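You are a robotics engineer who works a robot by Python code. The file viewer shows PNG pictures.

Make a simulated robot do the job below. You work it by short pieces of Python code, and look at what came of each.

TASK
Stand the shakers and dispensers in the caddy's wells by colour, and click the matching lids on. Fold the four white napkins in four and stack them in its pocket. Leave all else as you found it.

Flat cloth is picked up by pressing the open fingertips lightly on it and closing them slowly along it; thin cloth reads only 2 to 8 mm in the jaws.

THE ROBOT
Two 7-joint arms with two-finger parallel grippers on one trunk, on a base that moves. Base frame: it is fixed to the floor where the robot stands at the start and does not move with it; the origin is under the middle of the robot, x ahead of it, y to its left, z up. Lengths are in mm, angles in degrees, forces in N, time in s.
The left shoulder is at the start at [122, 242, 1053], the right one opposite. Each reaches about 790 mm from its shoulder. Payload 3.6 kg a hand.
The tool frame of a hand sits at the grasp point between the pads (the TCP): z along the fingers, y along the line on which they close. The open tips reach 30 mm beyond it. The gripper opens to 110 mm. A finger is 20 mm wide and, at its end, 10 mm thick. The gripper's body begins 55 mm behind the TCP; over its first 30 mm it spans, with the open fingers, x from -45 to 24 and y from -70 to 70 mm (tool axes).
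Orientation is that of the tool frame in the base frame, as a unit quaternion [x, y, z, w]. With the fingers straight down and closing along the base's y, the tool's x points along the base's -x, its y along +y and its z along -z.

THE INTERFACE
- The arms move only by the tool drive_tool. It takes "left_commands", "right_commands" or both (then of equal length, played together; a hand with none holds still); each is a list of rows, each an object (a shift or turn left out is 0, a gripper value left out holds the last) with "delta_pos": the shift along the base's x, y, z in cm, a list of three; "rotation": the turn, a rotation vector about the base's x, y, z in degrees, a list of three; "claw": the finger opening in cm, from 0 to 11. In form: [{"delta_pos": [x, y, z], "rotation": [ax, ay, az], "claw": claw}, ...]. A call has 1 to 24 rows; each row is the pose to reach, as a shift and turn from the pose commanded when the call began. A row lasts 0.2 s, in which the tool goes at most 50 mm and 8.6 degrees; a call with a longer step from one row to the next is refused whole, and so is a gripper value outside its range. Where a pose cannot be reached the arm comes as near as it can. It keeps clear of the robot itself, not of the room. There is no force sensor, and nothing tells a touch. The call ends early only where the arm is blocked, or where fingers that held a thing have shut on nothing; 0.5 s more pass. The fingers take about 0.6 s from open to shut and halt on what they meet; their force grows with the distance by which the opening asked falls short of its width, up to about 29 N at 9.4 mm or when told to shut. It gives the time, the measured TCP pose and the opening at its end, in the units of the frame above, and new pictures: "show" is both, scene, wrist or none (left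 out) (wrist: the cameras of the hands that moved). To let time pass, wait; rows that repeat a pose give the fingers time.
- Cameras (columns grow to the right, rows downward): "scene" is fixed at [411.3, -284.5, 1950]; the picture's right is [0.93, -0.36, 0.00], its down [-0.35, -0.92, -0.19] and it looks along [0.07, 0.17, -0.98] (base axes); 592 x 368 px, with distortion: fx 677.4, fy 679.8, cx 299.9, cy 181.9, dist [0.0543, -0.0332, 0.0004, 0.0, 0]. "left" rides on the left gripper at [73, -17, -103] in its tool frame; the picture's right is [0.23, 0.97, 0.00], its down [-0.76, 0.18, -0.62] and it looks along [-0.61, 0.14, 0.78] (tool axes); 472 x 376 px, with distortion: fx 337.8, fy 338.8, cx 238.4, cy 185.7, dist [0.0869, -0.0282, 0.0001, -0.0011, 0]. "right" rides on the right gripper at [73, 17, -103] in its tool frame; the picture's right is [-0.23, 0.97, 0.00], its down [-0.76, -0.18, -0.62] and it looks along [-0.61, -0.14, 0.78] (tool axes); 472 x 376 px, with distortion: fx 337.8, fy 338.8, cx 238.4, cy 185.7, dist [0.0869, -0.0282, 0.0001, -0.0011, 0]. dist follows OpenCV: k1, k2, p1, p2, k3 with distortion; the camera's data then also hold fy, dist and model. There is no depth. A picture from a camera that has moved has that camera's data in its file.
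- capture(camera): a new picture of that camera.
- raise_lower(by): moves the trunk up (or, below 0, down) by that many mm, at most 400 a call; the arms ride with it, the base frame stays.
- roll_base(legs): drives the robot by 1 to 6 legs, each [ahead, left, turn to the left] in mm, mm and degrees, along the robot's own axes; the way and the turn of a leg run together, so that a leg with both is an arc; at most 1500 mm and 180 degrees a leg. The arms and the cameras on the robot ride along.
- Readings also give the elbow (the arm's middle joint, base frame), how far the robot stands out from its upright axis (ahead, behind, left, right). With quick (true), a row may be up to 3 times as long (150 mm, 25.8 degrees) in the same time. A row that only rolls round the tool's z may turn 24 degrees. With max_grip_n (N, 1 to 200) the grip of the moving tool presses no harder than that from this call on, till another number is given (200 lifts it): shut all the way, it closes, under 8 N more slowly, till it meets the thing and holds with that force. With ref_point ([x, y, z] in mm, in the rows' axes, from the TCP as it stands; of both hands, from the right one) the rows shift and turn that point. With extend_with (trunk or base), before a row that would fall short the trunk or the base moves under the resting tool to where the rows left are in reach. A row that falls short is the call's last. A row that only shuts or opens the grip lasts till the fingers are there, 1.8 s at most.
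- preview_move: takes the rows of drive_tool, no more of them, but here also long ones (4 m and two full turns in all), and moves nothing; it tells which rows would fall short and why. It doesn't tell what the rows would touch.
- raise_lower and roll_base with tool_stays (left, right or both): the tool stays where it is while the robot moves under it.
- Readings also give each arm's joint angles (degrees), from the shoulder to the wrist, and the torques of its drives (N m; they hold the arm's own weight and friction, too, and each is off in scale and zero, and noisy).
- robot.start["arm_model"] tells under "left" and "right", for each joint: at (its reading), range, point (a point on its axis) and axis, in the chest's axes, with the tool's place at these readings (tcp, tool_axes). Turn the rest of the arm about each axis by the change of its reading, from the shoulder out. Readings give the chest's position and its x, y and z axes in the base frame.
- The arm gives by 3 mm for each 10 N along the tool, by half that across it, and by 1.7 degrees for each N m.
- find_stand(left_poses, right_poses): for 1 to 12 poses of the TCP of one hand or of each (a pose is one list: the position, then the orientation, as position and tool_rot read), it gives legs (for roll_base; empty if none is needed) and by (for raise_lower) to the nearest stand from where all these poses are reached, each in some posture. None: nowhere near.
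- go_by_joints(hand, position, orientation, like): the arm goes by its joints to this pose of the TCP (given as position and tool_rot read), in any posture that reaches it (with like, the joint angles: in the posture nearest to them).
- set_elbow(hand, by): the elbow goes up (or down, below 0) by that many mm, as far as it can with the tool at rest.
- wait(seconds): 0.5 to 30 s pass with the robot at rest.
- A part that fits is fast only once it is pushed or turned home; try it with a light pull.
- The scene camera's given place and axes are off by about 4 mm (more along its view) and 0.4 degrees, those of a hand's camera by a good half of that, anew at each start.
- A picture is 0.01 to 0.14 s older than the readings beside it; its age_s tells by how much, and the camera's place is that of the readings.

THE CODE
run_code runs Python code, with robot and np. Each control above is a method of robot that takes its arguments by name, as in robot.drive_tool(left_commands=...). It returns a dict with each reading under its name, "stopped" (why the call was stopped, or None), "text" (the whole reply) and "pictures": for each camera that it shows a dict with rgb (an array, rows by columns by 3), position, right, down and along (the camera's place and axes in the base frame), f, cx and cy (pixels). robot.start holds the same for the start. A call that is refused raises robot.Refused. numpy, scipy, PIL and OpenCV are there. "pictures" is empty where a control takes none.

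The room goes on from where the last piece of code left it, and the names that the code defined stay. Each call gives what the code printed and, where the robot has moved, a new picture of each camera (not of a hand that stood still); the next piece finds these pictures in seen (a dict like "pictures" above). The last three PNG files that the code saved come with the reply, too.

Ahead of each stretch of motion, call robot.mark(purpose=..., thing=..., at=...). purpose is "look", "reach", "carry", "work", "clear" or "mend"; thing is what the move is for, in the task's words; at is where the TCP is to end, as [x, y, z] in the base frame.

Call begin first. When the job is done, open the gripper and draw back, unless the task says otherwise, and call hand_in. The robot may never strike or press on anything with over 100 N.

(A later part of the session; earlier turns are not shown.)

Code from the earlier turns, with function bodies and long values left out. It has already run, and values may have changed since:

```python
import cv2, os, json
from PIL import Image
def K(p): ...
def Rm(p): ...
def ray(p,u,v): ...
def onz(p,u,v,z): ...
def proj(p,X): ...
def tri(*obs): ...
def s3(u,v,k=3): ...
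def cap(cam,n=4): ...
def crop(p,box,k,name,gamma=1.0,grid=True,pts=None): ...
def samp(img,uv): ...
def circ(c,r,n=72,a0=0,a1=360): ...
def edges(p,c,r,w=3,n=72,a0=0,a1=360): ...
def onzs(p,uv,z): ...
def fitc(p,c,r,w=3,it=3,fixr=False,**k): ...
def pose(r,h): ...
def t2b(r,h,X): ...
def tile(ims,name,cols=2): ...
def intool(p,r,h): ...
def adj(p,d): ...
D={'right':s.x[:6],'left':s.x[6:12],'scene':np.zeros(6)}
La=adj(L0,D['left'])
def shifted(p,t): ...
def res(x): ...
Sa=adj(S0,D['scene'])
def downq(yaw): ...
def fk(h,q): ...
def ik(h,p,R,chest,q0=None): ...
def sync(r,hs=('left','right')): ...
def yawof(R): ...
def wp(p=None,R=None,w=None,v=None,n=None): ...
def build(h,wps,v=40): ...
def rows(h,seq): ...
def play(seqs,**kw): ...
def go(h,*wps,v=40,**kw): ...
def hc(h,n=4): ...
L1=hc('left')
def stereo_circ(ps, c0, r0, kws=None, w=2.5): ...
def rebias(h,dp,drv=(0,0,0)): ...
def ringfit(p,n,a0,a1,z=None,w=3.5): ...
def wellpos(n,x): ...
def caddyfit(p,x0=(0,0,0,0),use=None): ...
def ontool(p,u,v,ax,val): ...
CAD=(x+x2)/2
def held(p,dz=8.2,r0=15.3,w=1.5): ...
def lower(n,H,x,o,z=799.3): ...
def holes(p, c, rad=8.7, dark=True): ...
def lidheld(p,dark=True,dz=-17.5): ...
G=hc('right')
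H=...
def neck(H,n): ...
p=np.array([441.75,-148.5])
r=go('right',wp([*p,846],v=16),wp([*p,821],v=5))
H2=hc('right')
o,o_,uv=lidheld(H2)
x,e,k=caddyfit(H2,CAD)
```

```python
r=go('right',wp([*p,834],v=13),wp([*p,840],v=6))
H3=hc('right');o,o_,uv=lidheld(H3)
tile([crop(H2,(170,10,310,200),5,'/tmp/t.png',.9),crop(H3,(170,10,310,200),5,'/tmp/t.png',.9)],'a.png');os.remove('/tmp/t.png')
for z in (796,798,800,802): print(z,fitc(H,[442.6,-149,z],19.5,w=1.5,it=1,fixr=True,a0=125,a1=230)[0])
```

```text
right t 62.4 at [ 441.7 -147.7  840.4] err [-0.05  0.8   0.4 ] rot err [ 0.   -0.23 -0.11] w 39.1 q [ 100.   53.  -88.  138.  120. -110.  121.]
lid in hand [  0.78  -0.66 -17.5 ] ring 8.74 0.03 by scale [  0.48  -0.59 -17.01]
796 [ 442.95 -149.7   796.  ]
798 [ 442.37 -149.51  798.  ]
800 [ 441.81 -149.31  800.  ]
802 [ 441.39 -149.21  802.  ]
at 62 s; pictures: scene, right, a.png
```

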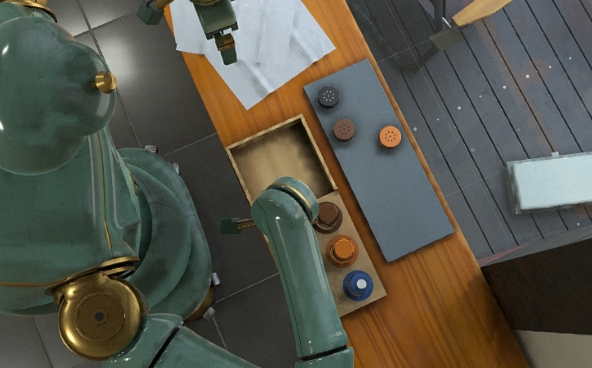

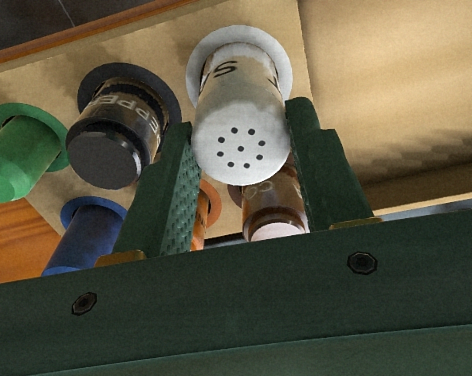

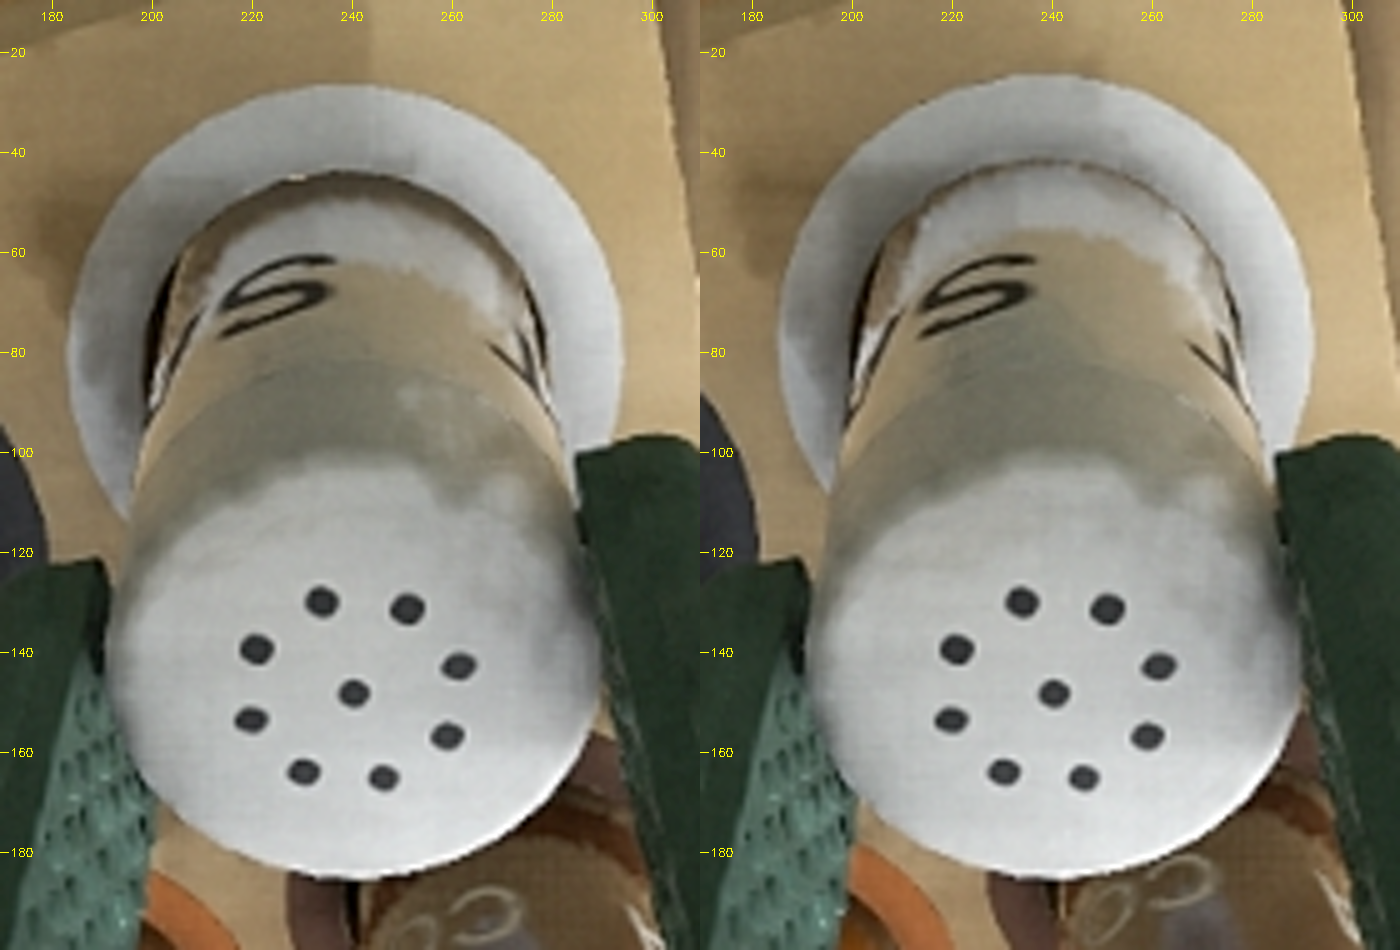

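```python
def release_lid(name,p):
    robot.mark(purpose='clear',thing=name,at=[*p,862])
    return go('right',wp([*p,832.3],v=8),wp(w=52),wp([*p,862],v=30))
r=release_lid('white lid',p)
robot.mark(purpose='reach',thing='brown lid',at=[607,-4,774])
r=go('right',wp([480,-115,866]),wp([585,-22,840],0,56,v=46),wp([606.5,-4.3,805]))
A=hc('right')
c,rr,sd,uv=holes(A,[606.5,-4.3,756]);print(c,rr,sd)
crop(A,(60,0,420,240),3,'a.png',.8,pts=uv)
```

```text
right t 63.7 at [ 441.4 -148.3  862.7] err [-0.35  0.2   0.7 ] rot err [-0.11 -0.23 -0.23] w 51.9 q [ 104.   53.  -88.  138.  125. -111.  122.]
right t 65.7 at [606.9  -4.4 805.4] err [ 0.4 -0.1  0.4] rot err [ 0.11  0.23 -0.23] w 55.0 q [  96.   17.  -86.   87.  116. -110.  106.]
[606.74  -4.38 756.  ] 8.684960059371248 0.02121099841785911
at 66 s; pictures: scene, right, a.png
```

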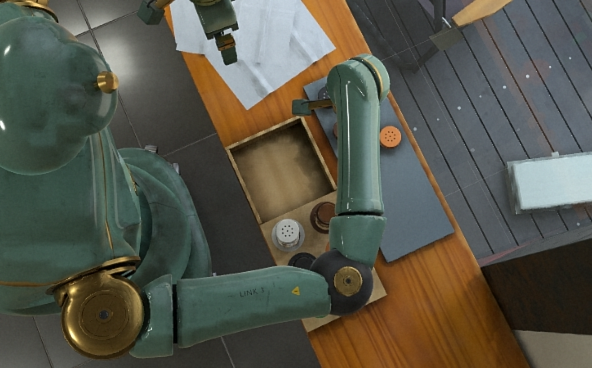

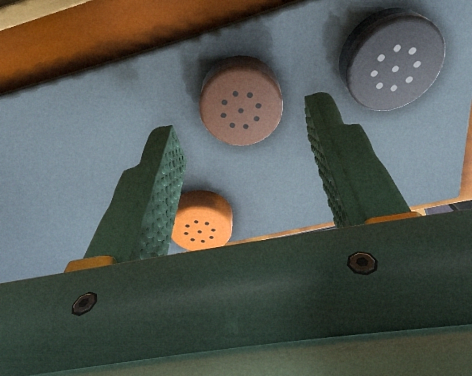

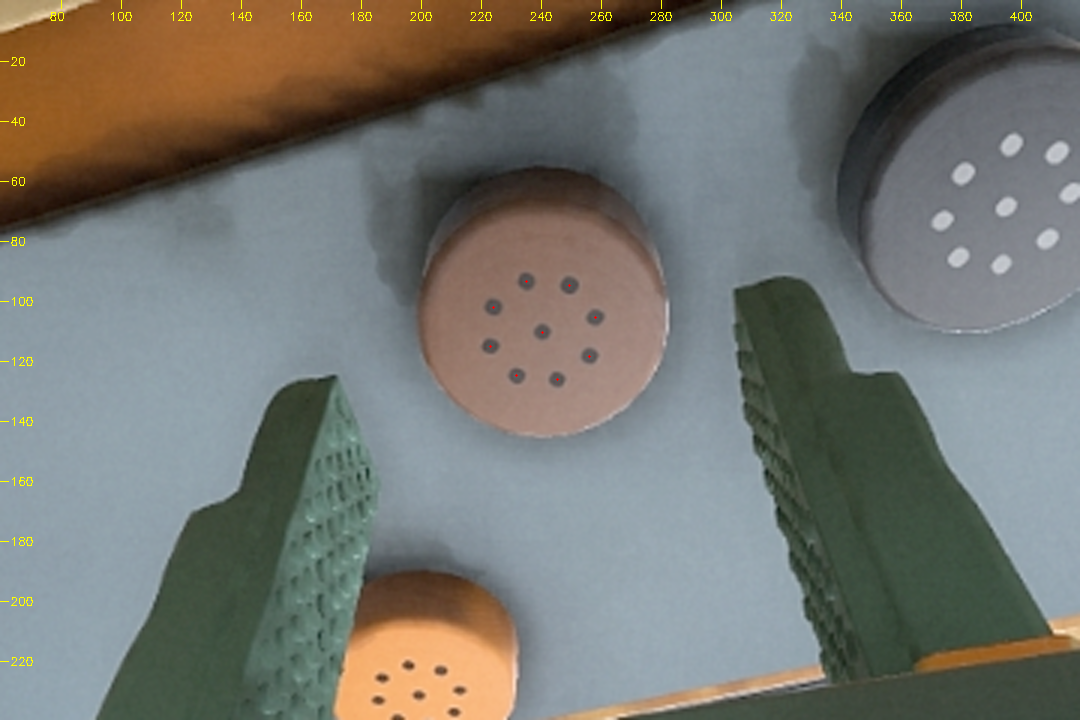

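```python
BL=holes(A,onz(A,395,68.5,756),dark=False);print('black lid',BL[:3])
r=go('right',wp([c[0]-.3,c[1],773.5],v=16),wp(w=0))
G=hc('right');o,o_,uv=lidheld(G)
if 36<r['right_width']<42:
    robot.mark(purpose='carry',thing='brown lid',at=[516.5,-143.6,833])
    r=go('right',wp([c[0]-.3,c[1],810],v=37),wp([590,-30,848]),wp([545,-100,866]),wp([516.3,-143.7,862]))
    H=hc('right');o,o_,uv=lidheld(H)
    w,c1,c2,e=neck(H,'brown');print('lid at',H['tcp']+o)
    crop(H,(160,0,320,200),5,'a.png',.7,pts=np.vstack([e,uv]))
```

```text
black lid (array([603.89,  65.03, 756.  ]), np.float64(8.724063768627378), np.float64(0.01994693028312808))
right t 67.4 at [606.9  -4.6 773.9] err [ 0.46 -0.22  0.4 ] rot err [ 0.23  0.   -0.23] w 38.9 q [  92.   17.  -86.   86.  111. -108.  103.]
lid in hand [ -0.04  -0.22 -17.5 ] ring 8.73 0.03 by scale [ -0.29  -0.17 -17.08]
right t 69.5 at [ 516.2 -143.5  862.4] err [-0.1  0.2  0.4] rot err [ 0.    0.11 -0.34] w 38.9 q [ 101.   48.  -84.  122.  126. -115.  112.]
lid in hand [  0.1   -0.34 -17.5 ] ring 8.74 0.03 by scale [ -0.25  -0.26 -16.92]
well [ 516.07 -143.58  757.75] 174 chamfer [ 516.56 -143.86  805.75] 0.28 60 top [ 515.89 -144.43  807.75] 0.25 70
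lid at [ 516.3  -143.84  844.9 ]
at 69 s; pictures: scene, right, a.png
```

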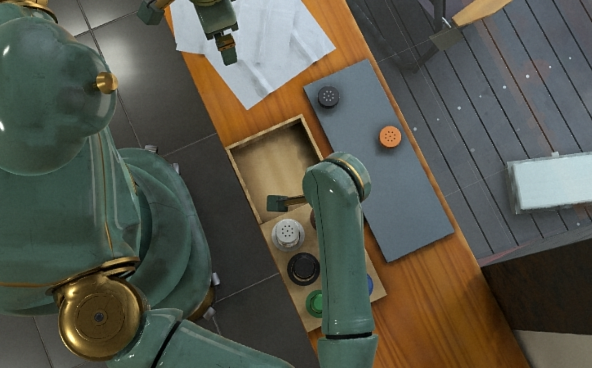

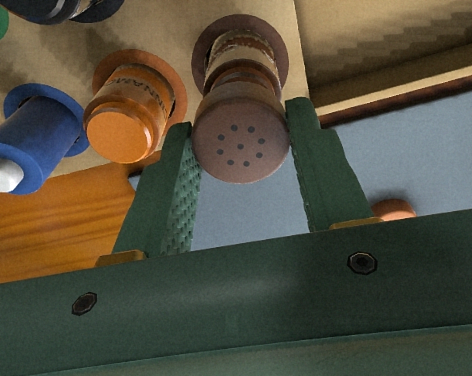

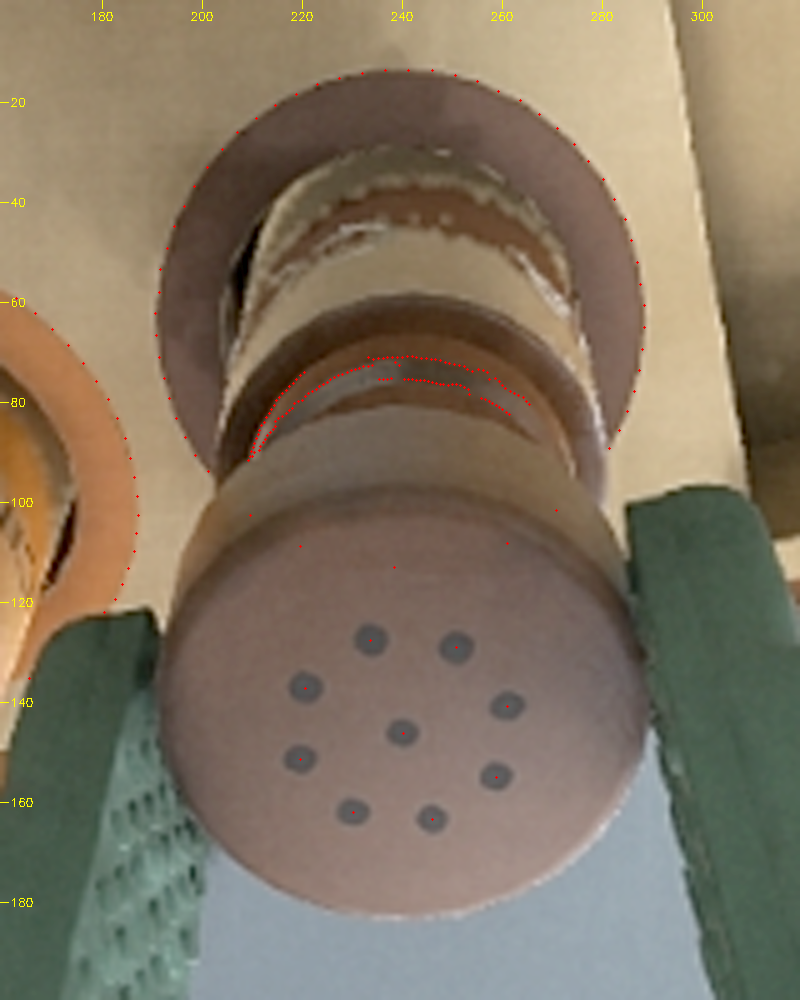

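```python
def presslid(name,p,dark=True):
    robot.mark(purpose='work',thing=name,at=[*p,833])
    r=go('right',wp([*p,846],v=16),wp([*p,821.5],v=5))
    H2=hc('right');o,o_,uv=lidheld(H2,dark);print('lid top',H2['tcp']+o_)
    r=go('right',wp([*p,834],v=13),wp([*p,840],v=6))
    H3=hc('right');o,o_,uv=lidheld(H3,dark)
    tile([crop(H2,(170,10,310,200),5,'/tmp/t.png',.7),crop(H3,(170,10,310,200),5,'/tmp/t.png',.7)],'a.png');os.remove('/tmp/t.png')
p=np.array([516.4,-143.2]);presslid('brown lid',p)
```

```text
right t 71.3 at [ 517.4 -142.5  832.4] err [ 1.   0.7 10.9] rot err [ 0.23 -0.34 -0.34] w 39.1 q [  96.   47.  -84.  121.  120. -112.  110.]
lid in hand [  0.63  -0.58 -17.5 ] ring 8.77 0.03 by scale [  0.05  -0.45 -16.56]
lid top [ 517.45 -142.95  815.84]
right t 72.1 at [ 516.9 -142.8  840.1] err [0.5 0.4 0.1] rot err [ 0.    0.11 -0.23] w 39.1 q [  98.   47.  -85.  121.  122. -113.  111.]
lid in hand [  0.37  -0.62 -17.5 ] ring 8.76 0.03 by scale [ -0.1   -0.52 -16.73]
at 72 s; pictures: scene, right, a.png
```

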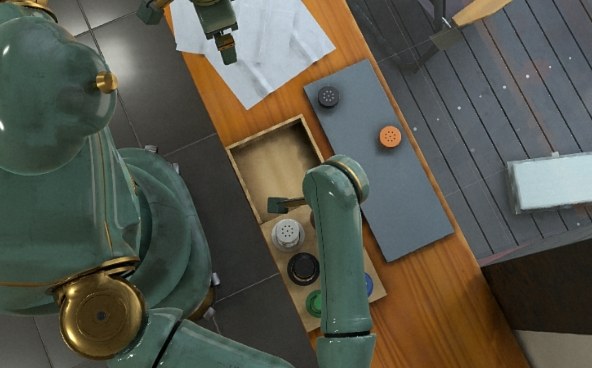

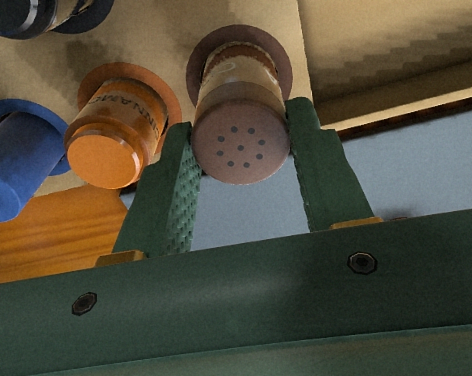

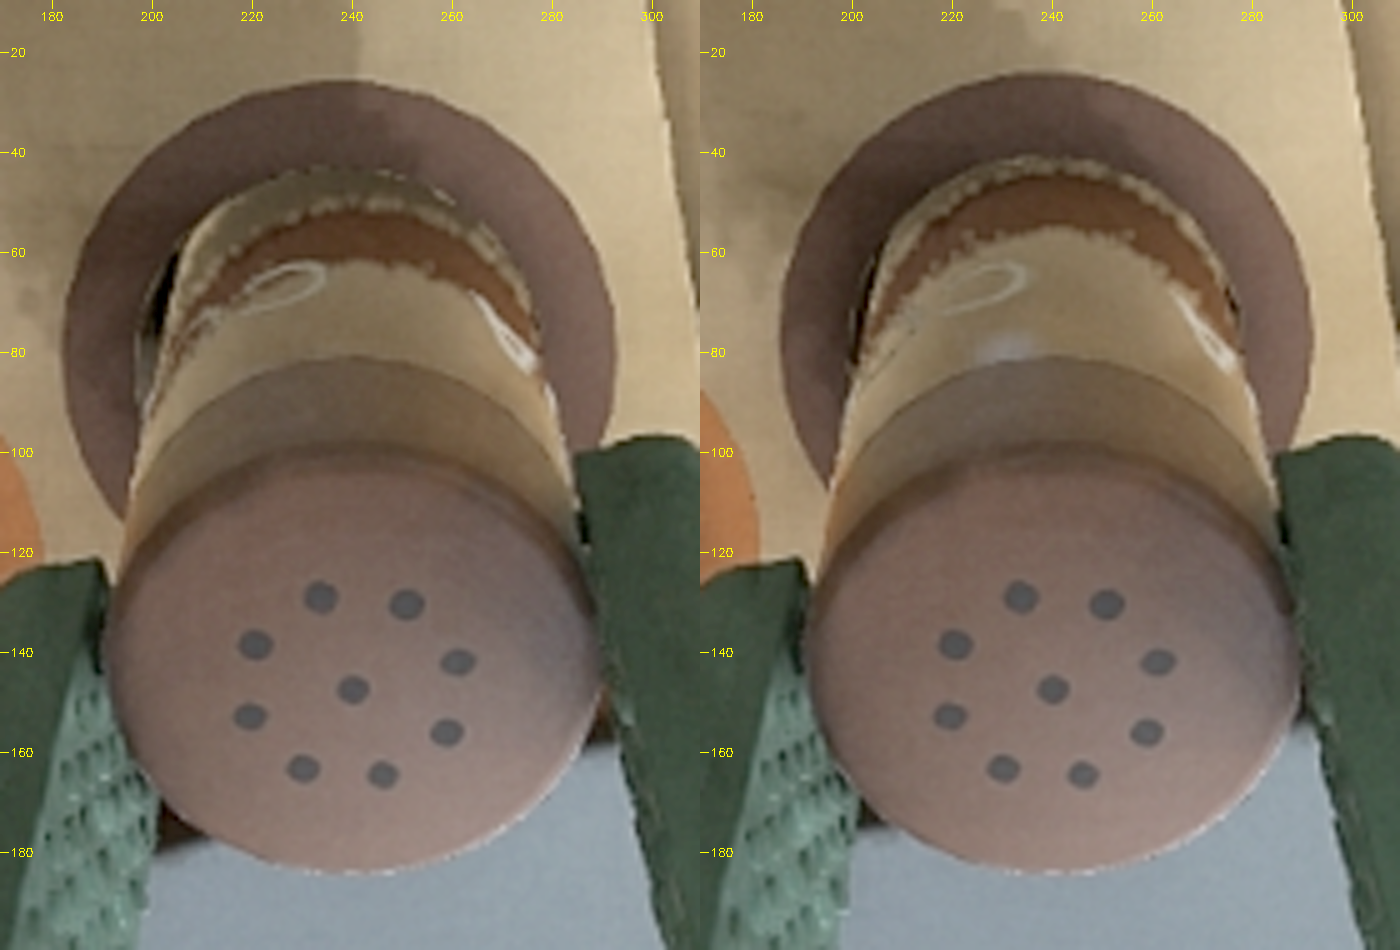

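```python
r=release_lid('brown lid',p)
robot.mark(purpose='reach',thing='orange lid',at=[681,-47.6,774])
r=go('right',wp([555,-121,864]),wp([660,-60,835],0,56,v=44),wp([681,-47.6,805]))
A=hc('right')
c,rr,sd,uv=holes(A,[681,-47.6,756]);print(c,rr,sd)
assert sd<.15 and np.linalg.norm(c[:2]-[681,-47.6])<4
r=go('right',wp([c[0]-.3,c[1]-.2,773.5],v=16),wp(w=0))
G=hc('right');o,o_,uv=lidheld(G)
if 36<r['right_width']<42:
    robot.mark(purpose='carry',thing='orange lid',at=[521.5,-208.3,833])
    r=go('right',wp([c[0]-.3,c[1]-.2,810],v=37),wp([660,-72,845]),wp([560,-175,866],v=48),wp([521.6,-208.4,862]))
    H=hc('right');o,o_,uv=lidheld(H)
    w,c1,c2,e=neck(H,'orange');print('lid at',H['tcp']+o)
    crop(H,(160,0,320,200),5,'a.png',.8,pts=np.vstack([e,uv]))
```

```text
right t 73.3 at [ 516.6 -142.7  862.7] err [0.2 0.5 0.7] rot err [ 0.    0.11 -0.34] w 51.9 q [ 102.   47.  -85.  122.  126. -114.  112.]
right t 75.1 at [680.7 -47.4 805.1] err [-0.3  0.2  0.1] rot err [ 0.    0.   -0.23] w 56.3 q [  95.   15.  -81.   68.  113. -111.   88.]
[681.91 -46.57 756.  ] 8.745262844135048 0.026976327635813094
right t 76.9 at [681.7 -46.2 774.9] err [0.09 0.57 1.4 ] rot err [ 0.23 -0.34 -0.11] w 39.1 q [  92.   15.  -81.   66.  109. -108.   85.]
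lid in hand [ -0.67  -0.32 -17.5 ] ring 8.69 0.03 by scale [ -0.58  -0.33 -17.64]
right t 79.3 at [ 522.  -208.2  862.6] err [0.4 0.2 0.6] rot err [ 0.11  0.   -0.34] w 39.1 q [  99.   58.  -81.  122.  126. -116.  102.]
lid in hand [ -0.47  -0.53 -17.5 ] ring 8.7 0.02 by scale [ -0.47  -0.53 -17.5 ]
well [ 521.2  -208.21  758.14] 153 chamfer [ 521.15 -209.25  806.14] 0.1 61 top [ 521.17 -209.23  808.14] 0.1 63
lid at [ 521.53 -208.73  845.1 ]
at 79 s; pictures: scene, right, a.png
```

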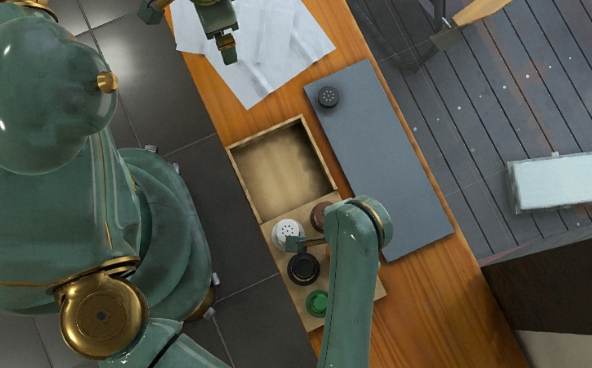

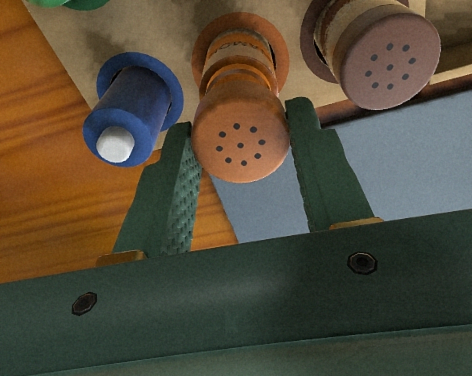

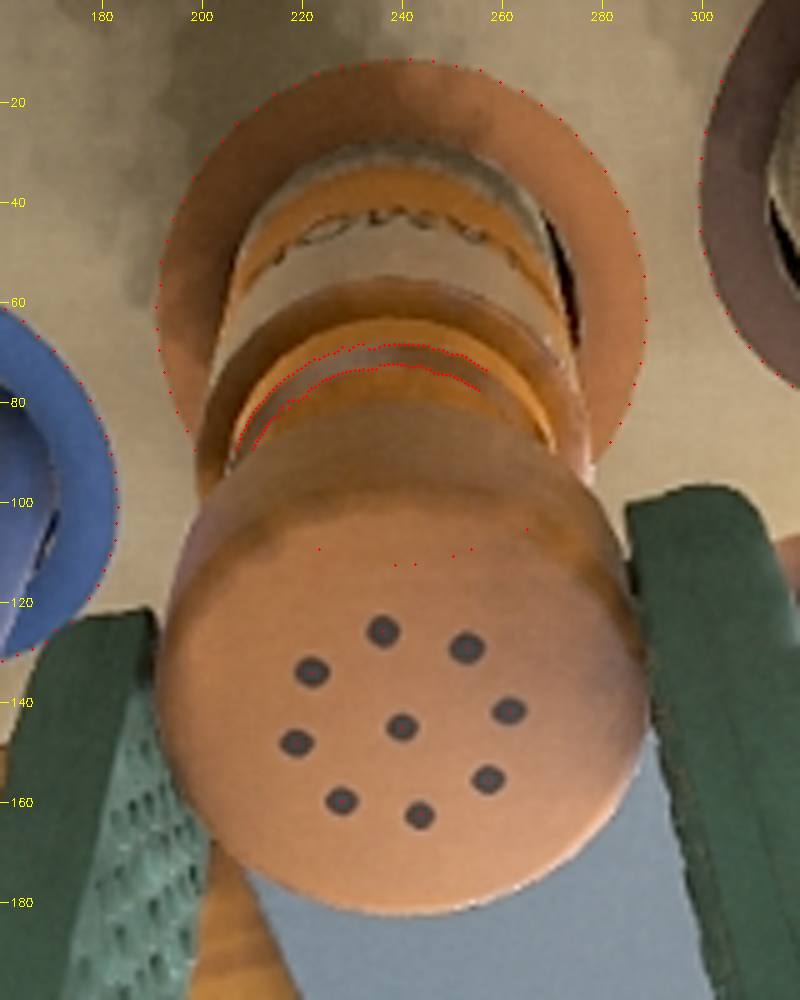

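```python
p=np.array([521.2,-208.9]);presslid('orange lid',p)
```

```text
right t 81.0 at [ 521.9 -208.3  832.2] err [ 0.7  0.6 10.7] rot err [ 0.11 -0.46 -0.23] w 39.3 q [  94.   58.  -81.  121.  120. -112.   99.]
lid in hand [  0.27  -0.68 -17.5 ] ring 8.76 0.02 by scale [ -0.25  -0.57 -16.65]
lid top [ 521.65 -208.87  815.55]
right t 81.7 at [ 521.5 -208.6  840.2] err [0.3 0.3 0.2] rot err [ 0.11 -0.11 -0.34] w 39.1 q [  96.   58.  -81.  122.  122. -113.  100.]
lid in hand [  0.23  -0.44 -17.5 ] ring 8.76 0.02 by scale [ -0.26  -0.34 -16.7 ]
at 82 s; pictures: scene, right, a.png
```

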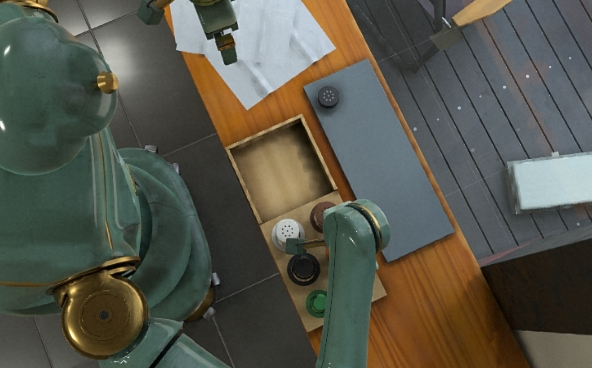

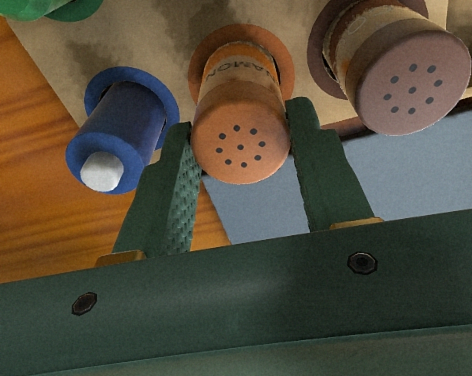

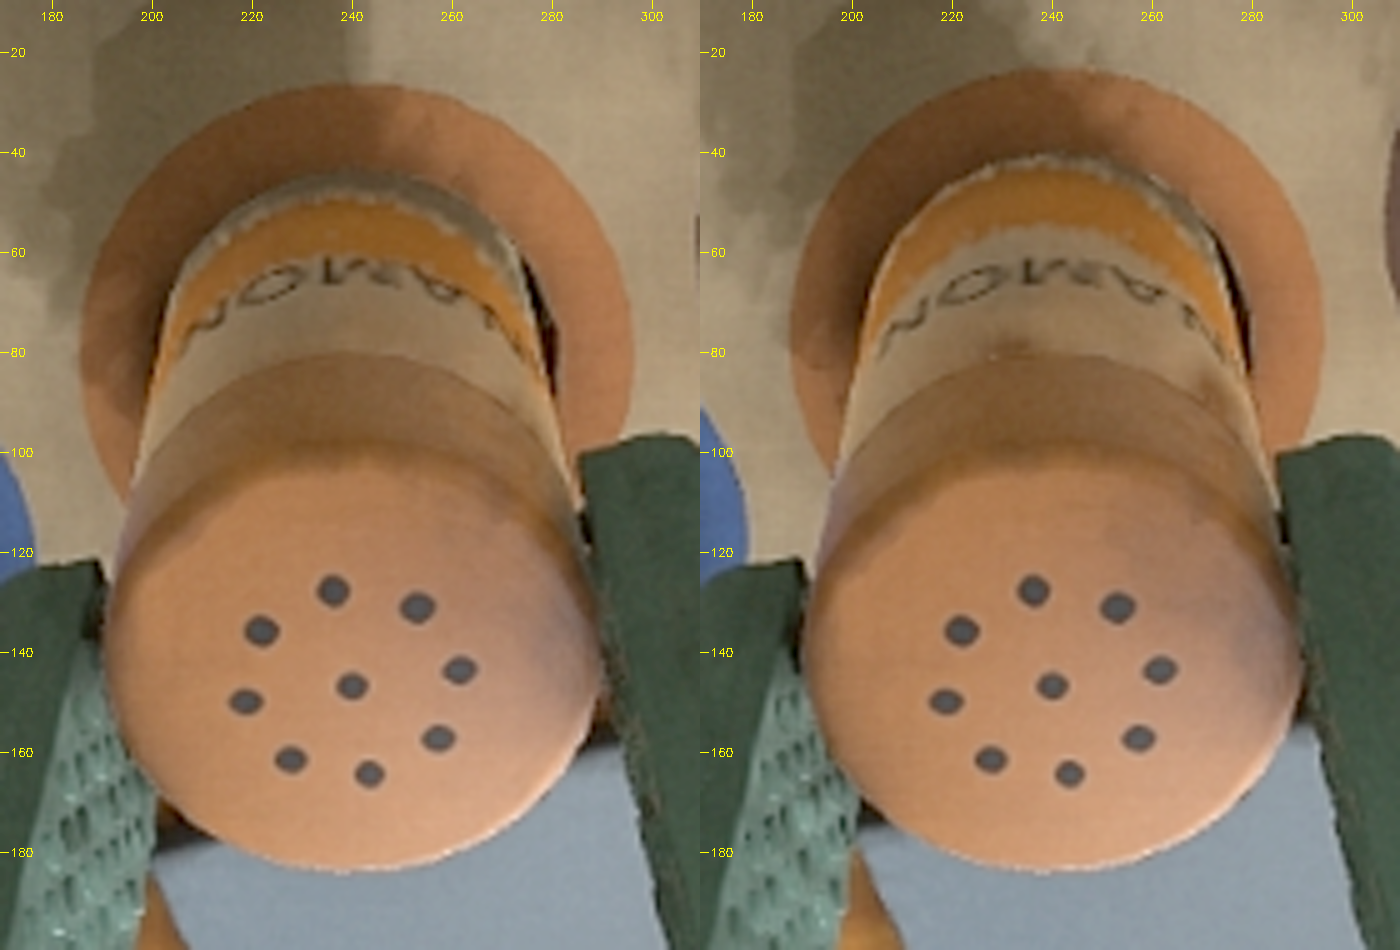

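```python
r=release_lid('orange lid',p)
robot.mark(purpose='reach',thing='black lid',at=[604,65,774])
r=go('right',wp([540,-150,866]),wp([596,42,835],0,56,v=48),wp([604,65,805]))
A=hc('right');Ab=A
c,rr,sd,uv=holes(A,[604,65,756],dark=False);print(c,rr,sd)
assert sd<.15 and np.linalg.norm(c[:2]-[604,65])<4
r=go('right',wp([c[0]-.3,c[1]-.2,773.5],v=16),wp(w=0))
G=hc('right');Gb=G;o,o_,uv=lidheld(G,False)
if 36<r['right_width']<42:
    robot.mark(purpose='carry',thing='black lid',at=[446.5,-213,833])
    r=go('right',wp([c[0]-.3,c[1]-.2,810],v=37),wp([585,32,848]),wp([545,-40,872]),wp([462,-186,872],v=46),wp([446,-213,862]))
    H=hc('right');o,o_,uv=lidheld(H,False)
    w,c1,c2,e=neck(H,'black');print('lid at',H['tcp']+o)
    crop(H,(160,0,320,200),5,'a.png',.6,pts=np.vstack([e,uv]))
crop(Ab,(0,0,472,260),3,'b.png',.8)
```

```text
right t 83.0 at [ 521.4 -208.8  862.4] err [0.2 0.1 0.4] rot err [ 0.11  0.   -0.34] w 51.9 q [ 100.   58.  -82.  122.  126. -115.  102.]
right t 85.0 at [604.2  65.7 805.7] err [0.2 0.7 0.7] rot err [ 0.   -0.11 -0.23] w 55.0 q [  96.    5.  -85.   77.  114. -111.  108.]
[603.59  63.94 756.  ] 8.730909385426838 0.02333386127505681
right t 86.2 at [603.4  64.  774.2] err [0.11 0.26 0.7 ] rot err [ 0.23 -0.23 -0.23] w 39.1 q [  92.    5.  -86.   76.  110. -108.  105.]
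lid in hand [  0.12  -0.49 -17.5 ] ring 8.76 0.04 by scale [ -0.37  -0.38 -16.7 ]
right t 89.1 at [ 446.2 -212.6  862.5] err [0.2 0.4 0.5] rot err [0. 0. 0.] w 39.1 q [  99.   67.  -82.  138.  126. -114.  109.]
lid in hand [ -0.05  -0.47 -17.5 ] ring 8.74 0.02 by scale [ -0.37  -0.4  -16.98]
well [ 446.44 -212.79  758.7 ] 220 chamfer [ 446.93 -213.44  806.7 ] 0.12 57 top [ 447.01 -213.3   808.7 ] 0.13 54
lid at [ 446.15 -213.07  845.  ]
at 89 s; pictures: scene, right, a.png, b.png
```

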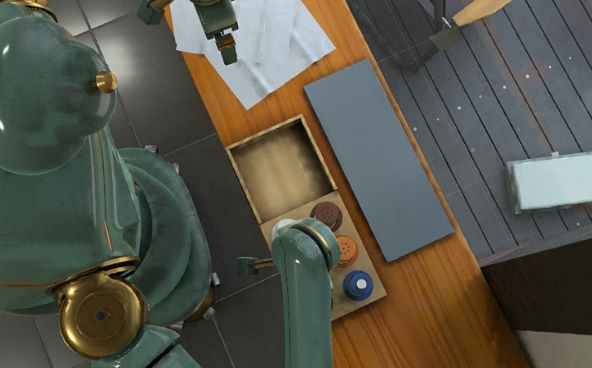

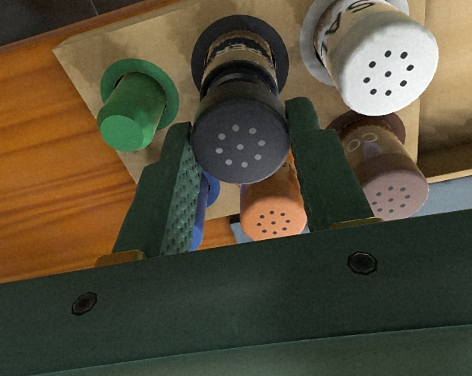

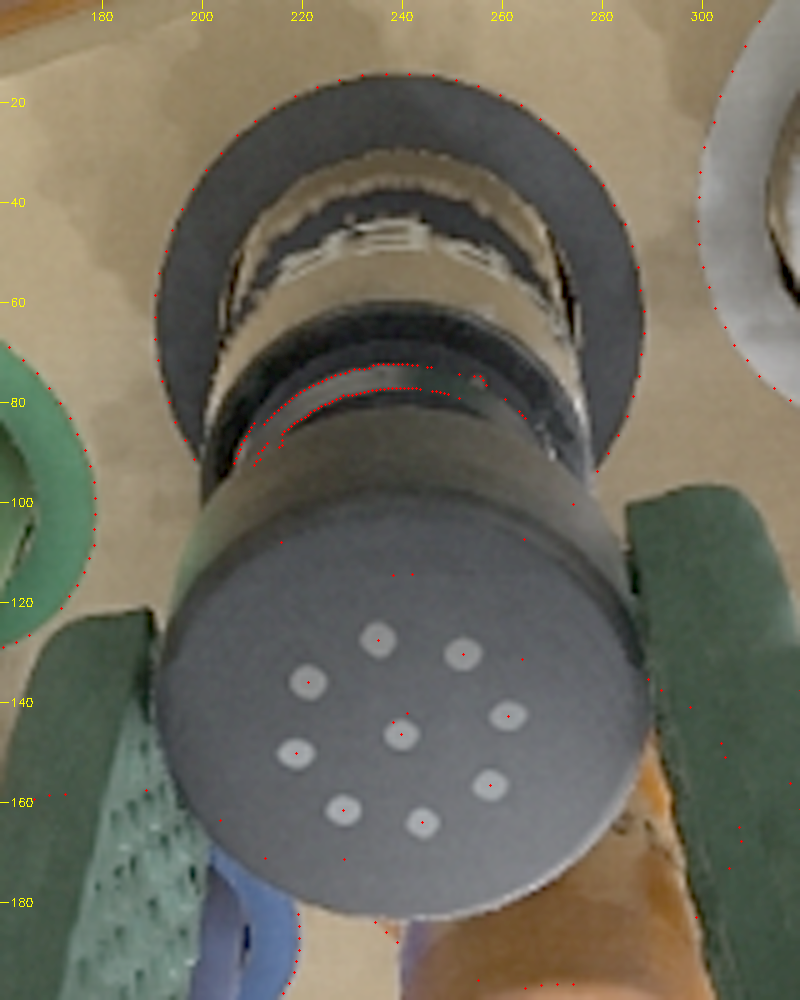

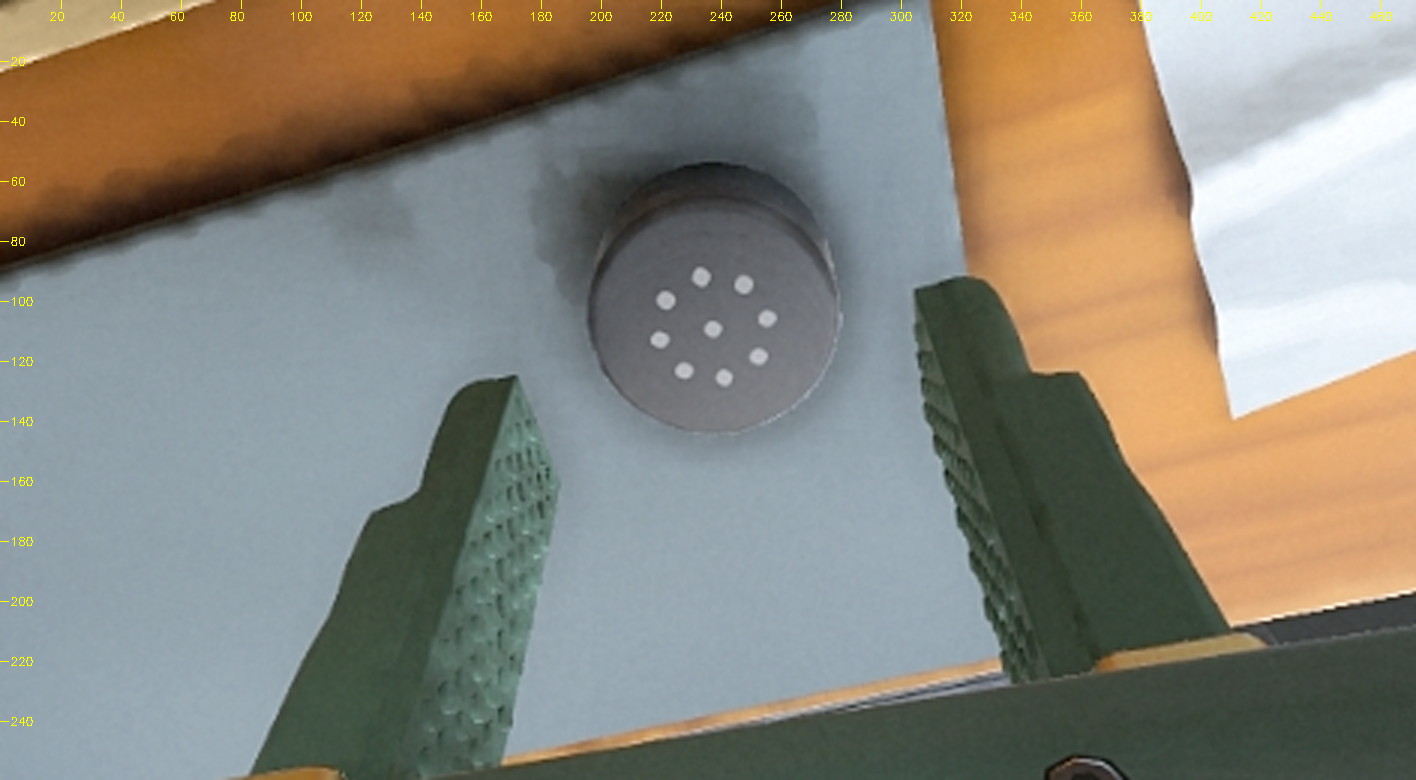

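```python
p=np.array([446.7,-213.2]);presslid('black lid',p,False)
```

```text
right t 90.9 at [ 447.5 -212.6  832.6] err [ 0.8  0.6 11.1] rot err [ 0.23 -0.46  0.  ] w 39.1 q [  93.   67.  -83.  138.  118. -110.  106.]
lid in hand [  0.37  -0.53 -17.5 ] ring 8.78 0.02 by scale [ -0.32  -0.38 -16.39]
lid top [ 447.18 -212.98  816.21]
right t 91.6 at [ 446.6 -212.8  840. ] err [-0.1  0.4  0. ] rot err [ 0.11 -0.11  0.  ] w 39.1 q [  95.   67.  -82.  138.  121. -111.  107.]
lid in hand [  0.37  -0.5  -17.5 ] ring 8.76 0.01 by scale [ -0.15  -0.39 -16.66]
at 92 s; pictures: scene, right, a.png
```

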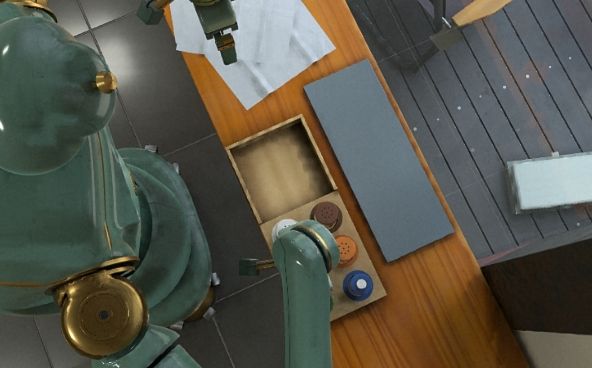

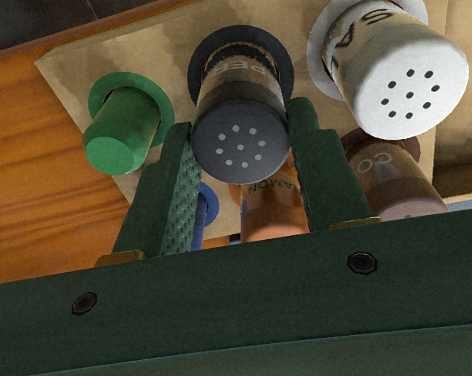

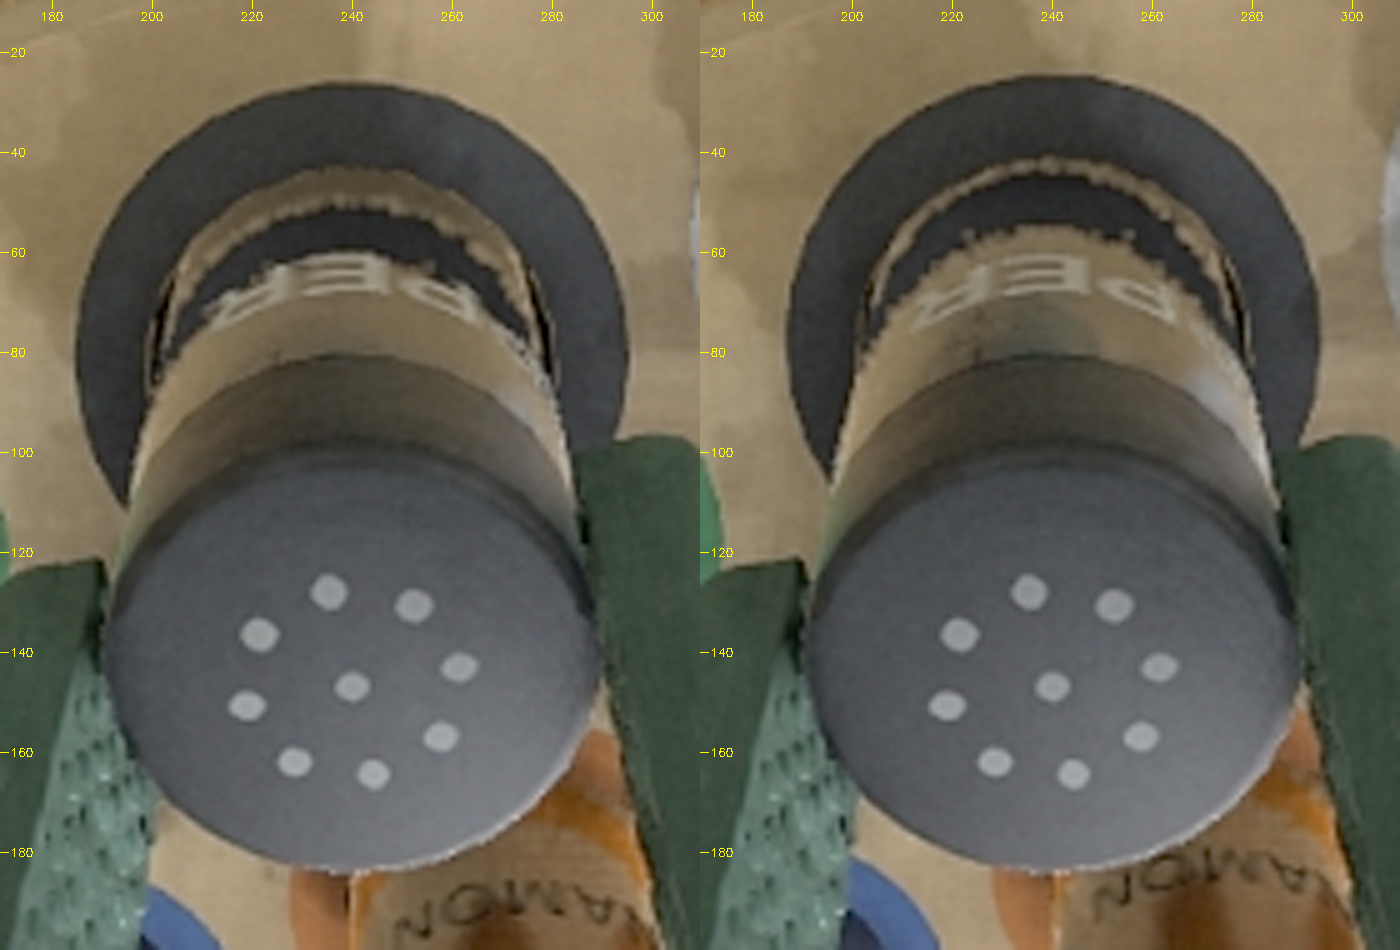

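```python
r=release_lid('black lid',p)
ZT=736
def ortho(p,box,z=None,k=2,name=None,lo=None,hi=None,pts=None,polys=None,grid=True):
    # top view: up = +x, left = +y
    x0,x1,y0,y1=box; z=z or ZT+2
    xs=x1-(np.arange(int((x1-x0)*k))+.5)/k; ys=y1-(np.arange(int((y1-y0)*k))+.5)/k
    Y,X=np.meshgrid(ys,xs);P3=np.c_[X.ravel(),Y.ravel(),np.full(X.size,z)]
    c=(P3-p['position'])@Rm(p).T; ok=(c[:,2]>10)&(np.hypot(c[:,0],c[:,1])<1.15*c[:,2])
    uv=proj(p,P3);uv[~ok]=-50;uv=uv.reshape(*X.shape,2).astype(np.float32)
    im=cv2.remap(p['rgb'],uv[...,0],uv[...,1],cv2.INTER_CUBIC)
    if lo is not None: im=(np.clip((im.astype(float)-lo)/(hi-lo),0,1)*255).astype(np.uint8)
    im=np.ascontiguousarray(im)
    f=lambda q:(int((y1-q[1])*k),int((x1-q[0])*k))
    if grid:
        for x in range(int(np.ceil(x0/50))*50,x1,50):
            cv2.putText(im,str(x),(2,f((x,0))[1]+4),0,.45,(255,255,0),1)
            for y in range(int(np.ceil(y0/50))*50,y1,50): cv2.drawMarker(im,f((x,y)),(255,0,255),0,7,1)
        for y in range(int(np.ceil(y0/50))*50,y1,50): cv2.putText(im,str(y),(f((0,y))[0]-14,14),0,.45,(255,255,0),1)
    for q in (pts if pts is not None else []): cv2.circle(im,f(q),3,(255,0,0),-1)
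    for q in (polys or []): cv2.polylines(im,[np.array([f(a) for a in q])],True,(255,0,0),1)
    if name: Image.fromarray(im).save(name)
    return im
def sc(n=6): return adj(cap('scene',n),D['scene'])
B=(340,760,0,560)
ortho(La,B,name='a.png',lo=60,hi=200);ortho(L1,B,name='b.png',lo=60,hi=200);ortho(Sa,B,name='c.png',lo=80,hi=230)
print('napkin corner',tri((Ab,410.5,139),(Sa,335.4,48.2)),tri((Ab,410.5,139),(La,215.8,204.9)))
```

```text
right t 92.9 at [ 446.9 -212.8  862.3] err [0.2 0.4 0.3] rot err [ 0.11 -0.11 -0.11] w 51.9 q [  99.   67.  -82.  138.  126. -114.  109.]
napkin corner (array([650.5, 150.1, 741.4]), [0.3, 0.3]) (array([650.7, 150.5, 743.9]), [1.8, 1.8])
at 93 s; pictures: scene, right, a.png, b.png, c.png
```

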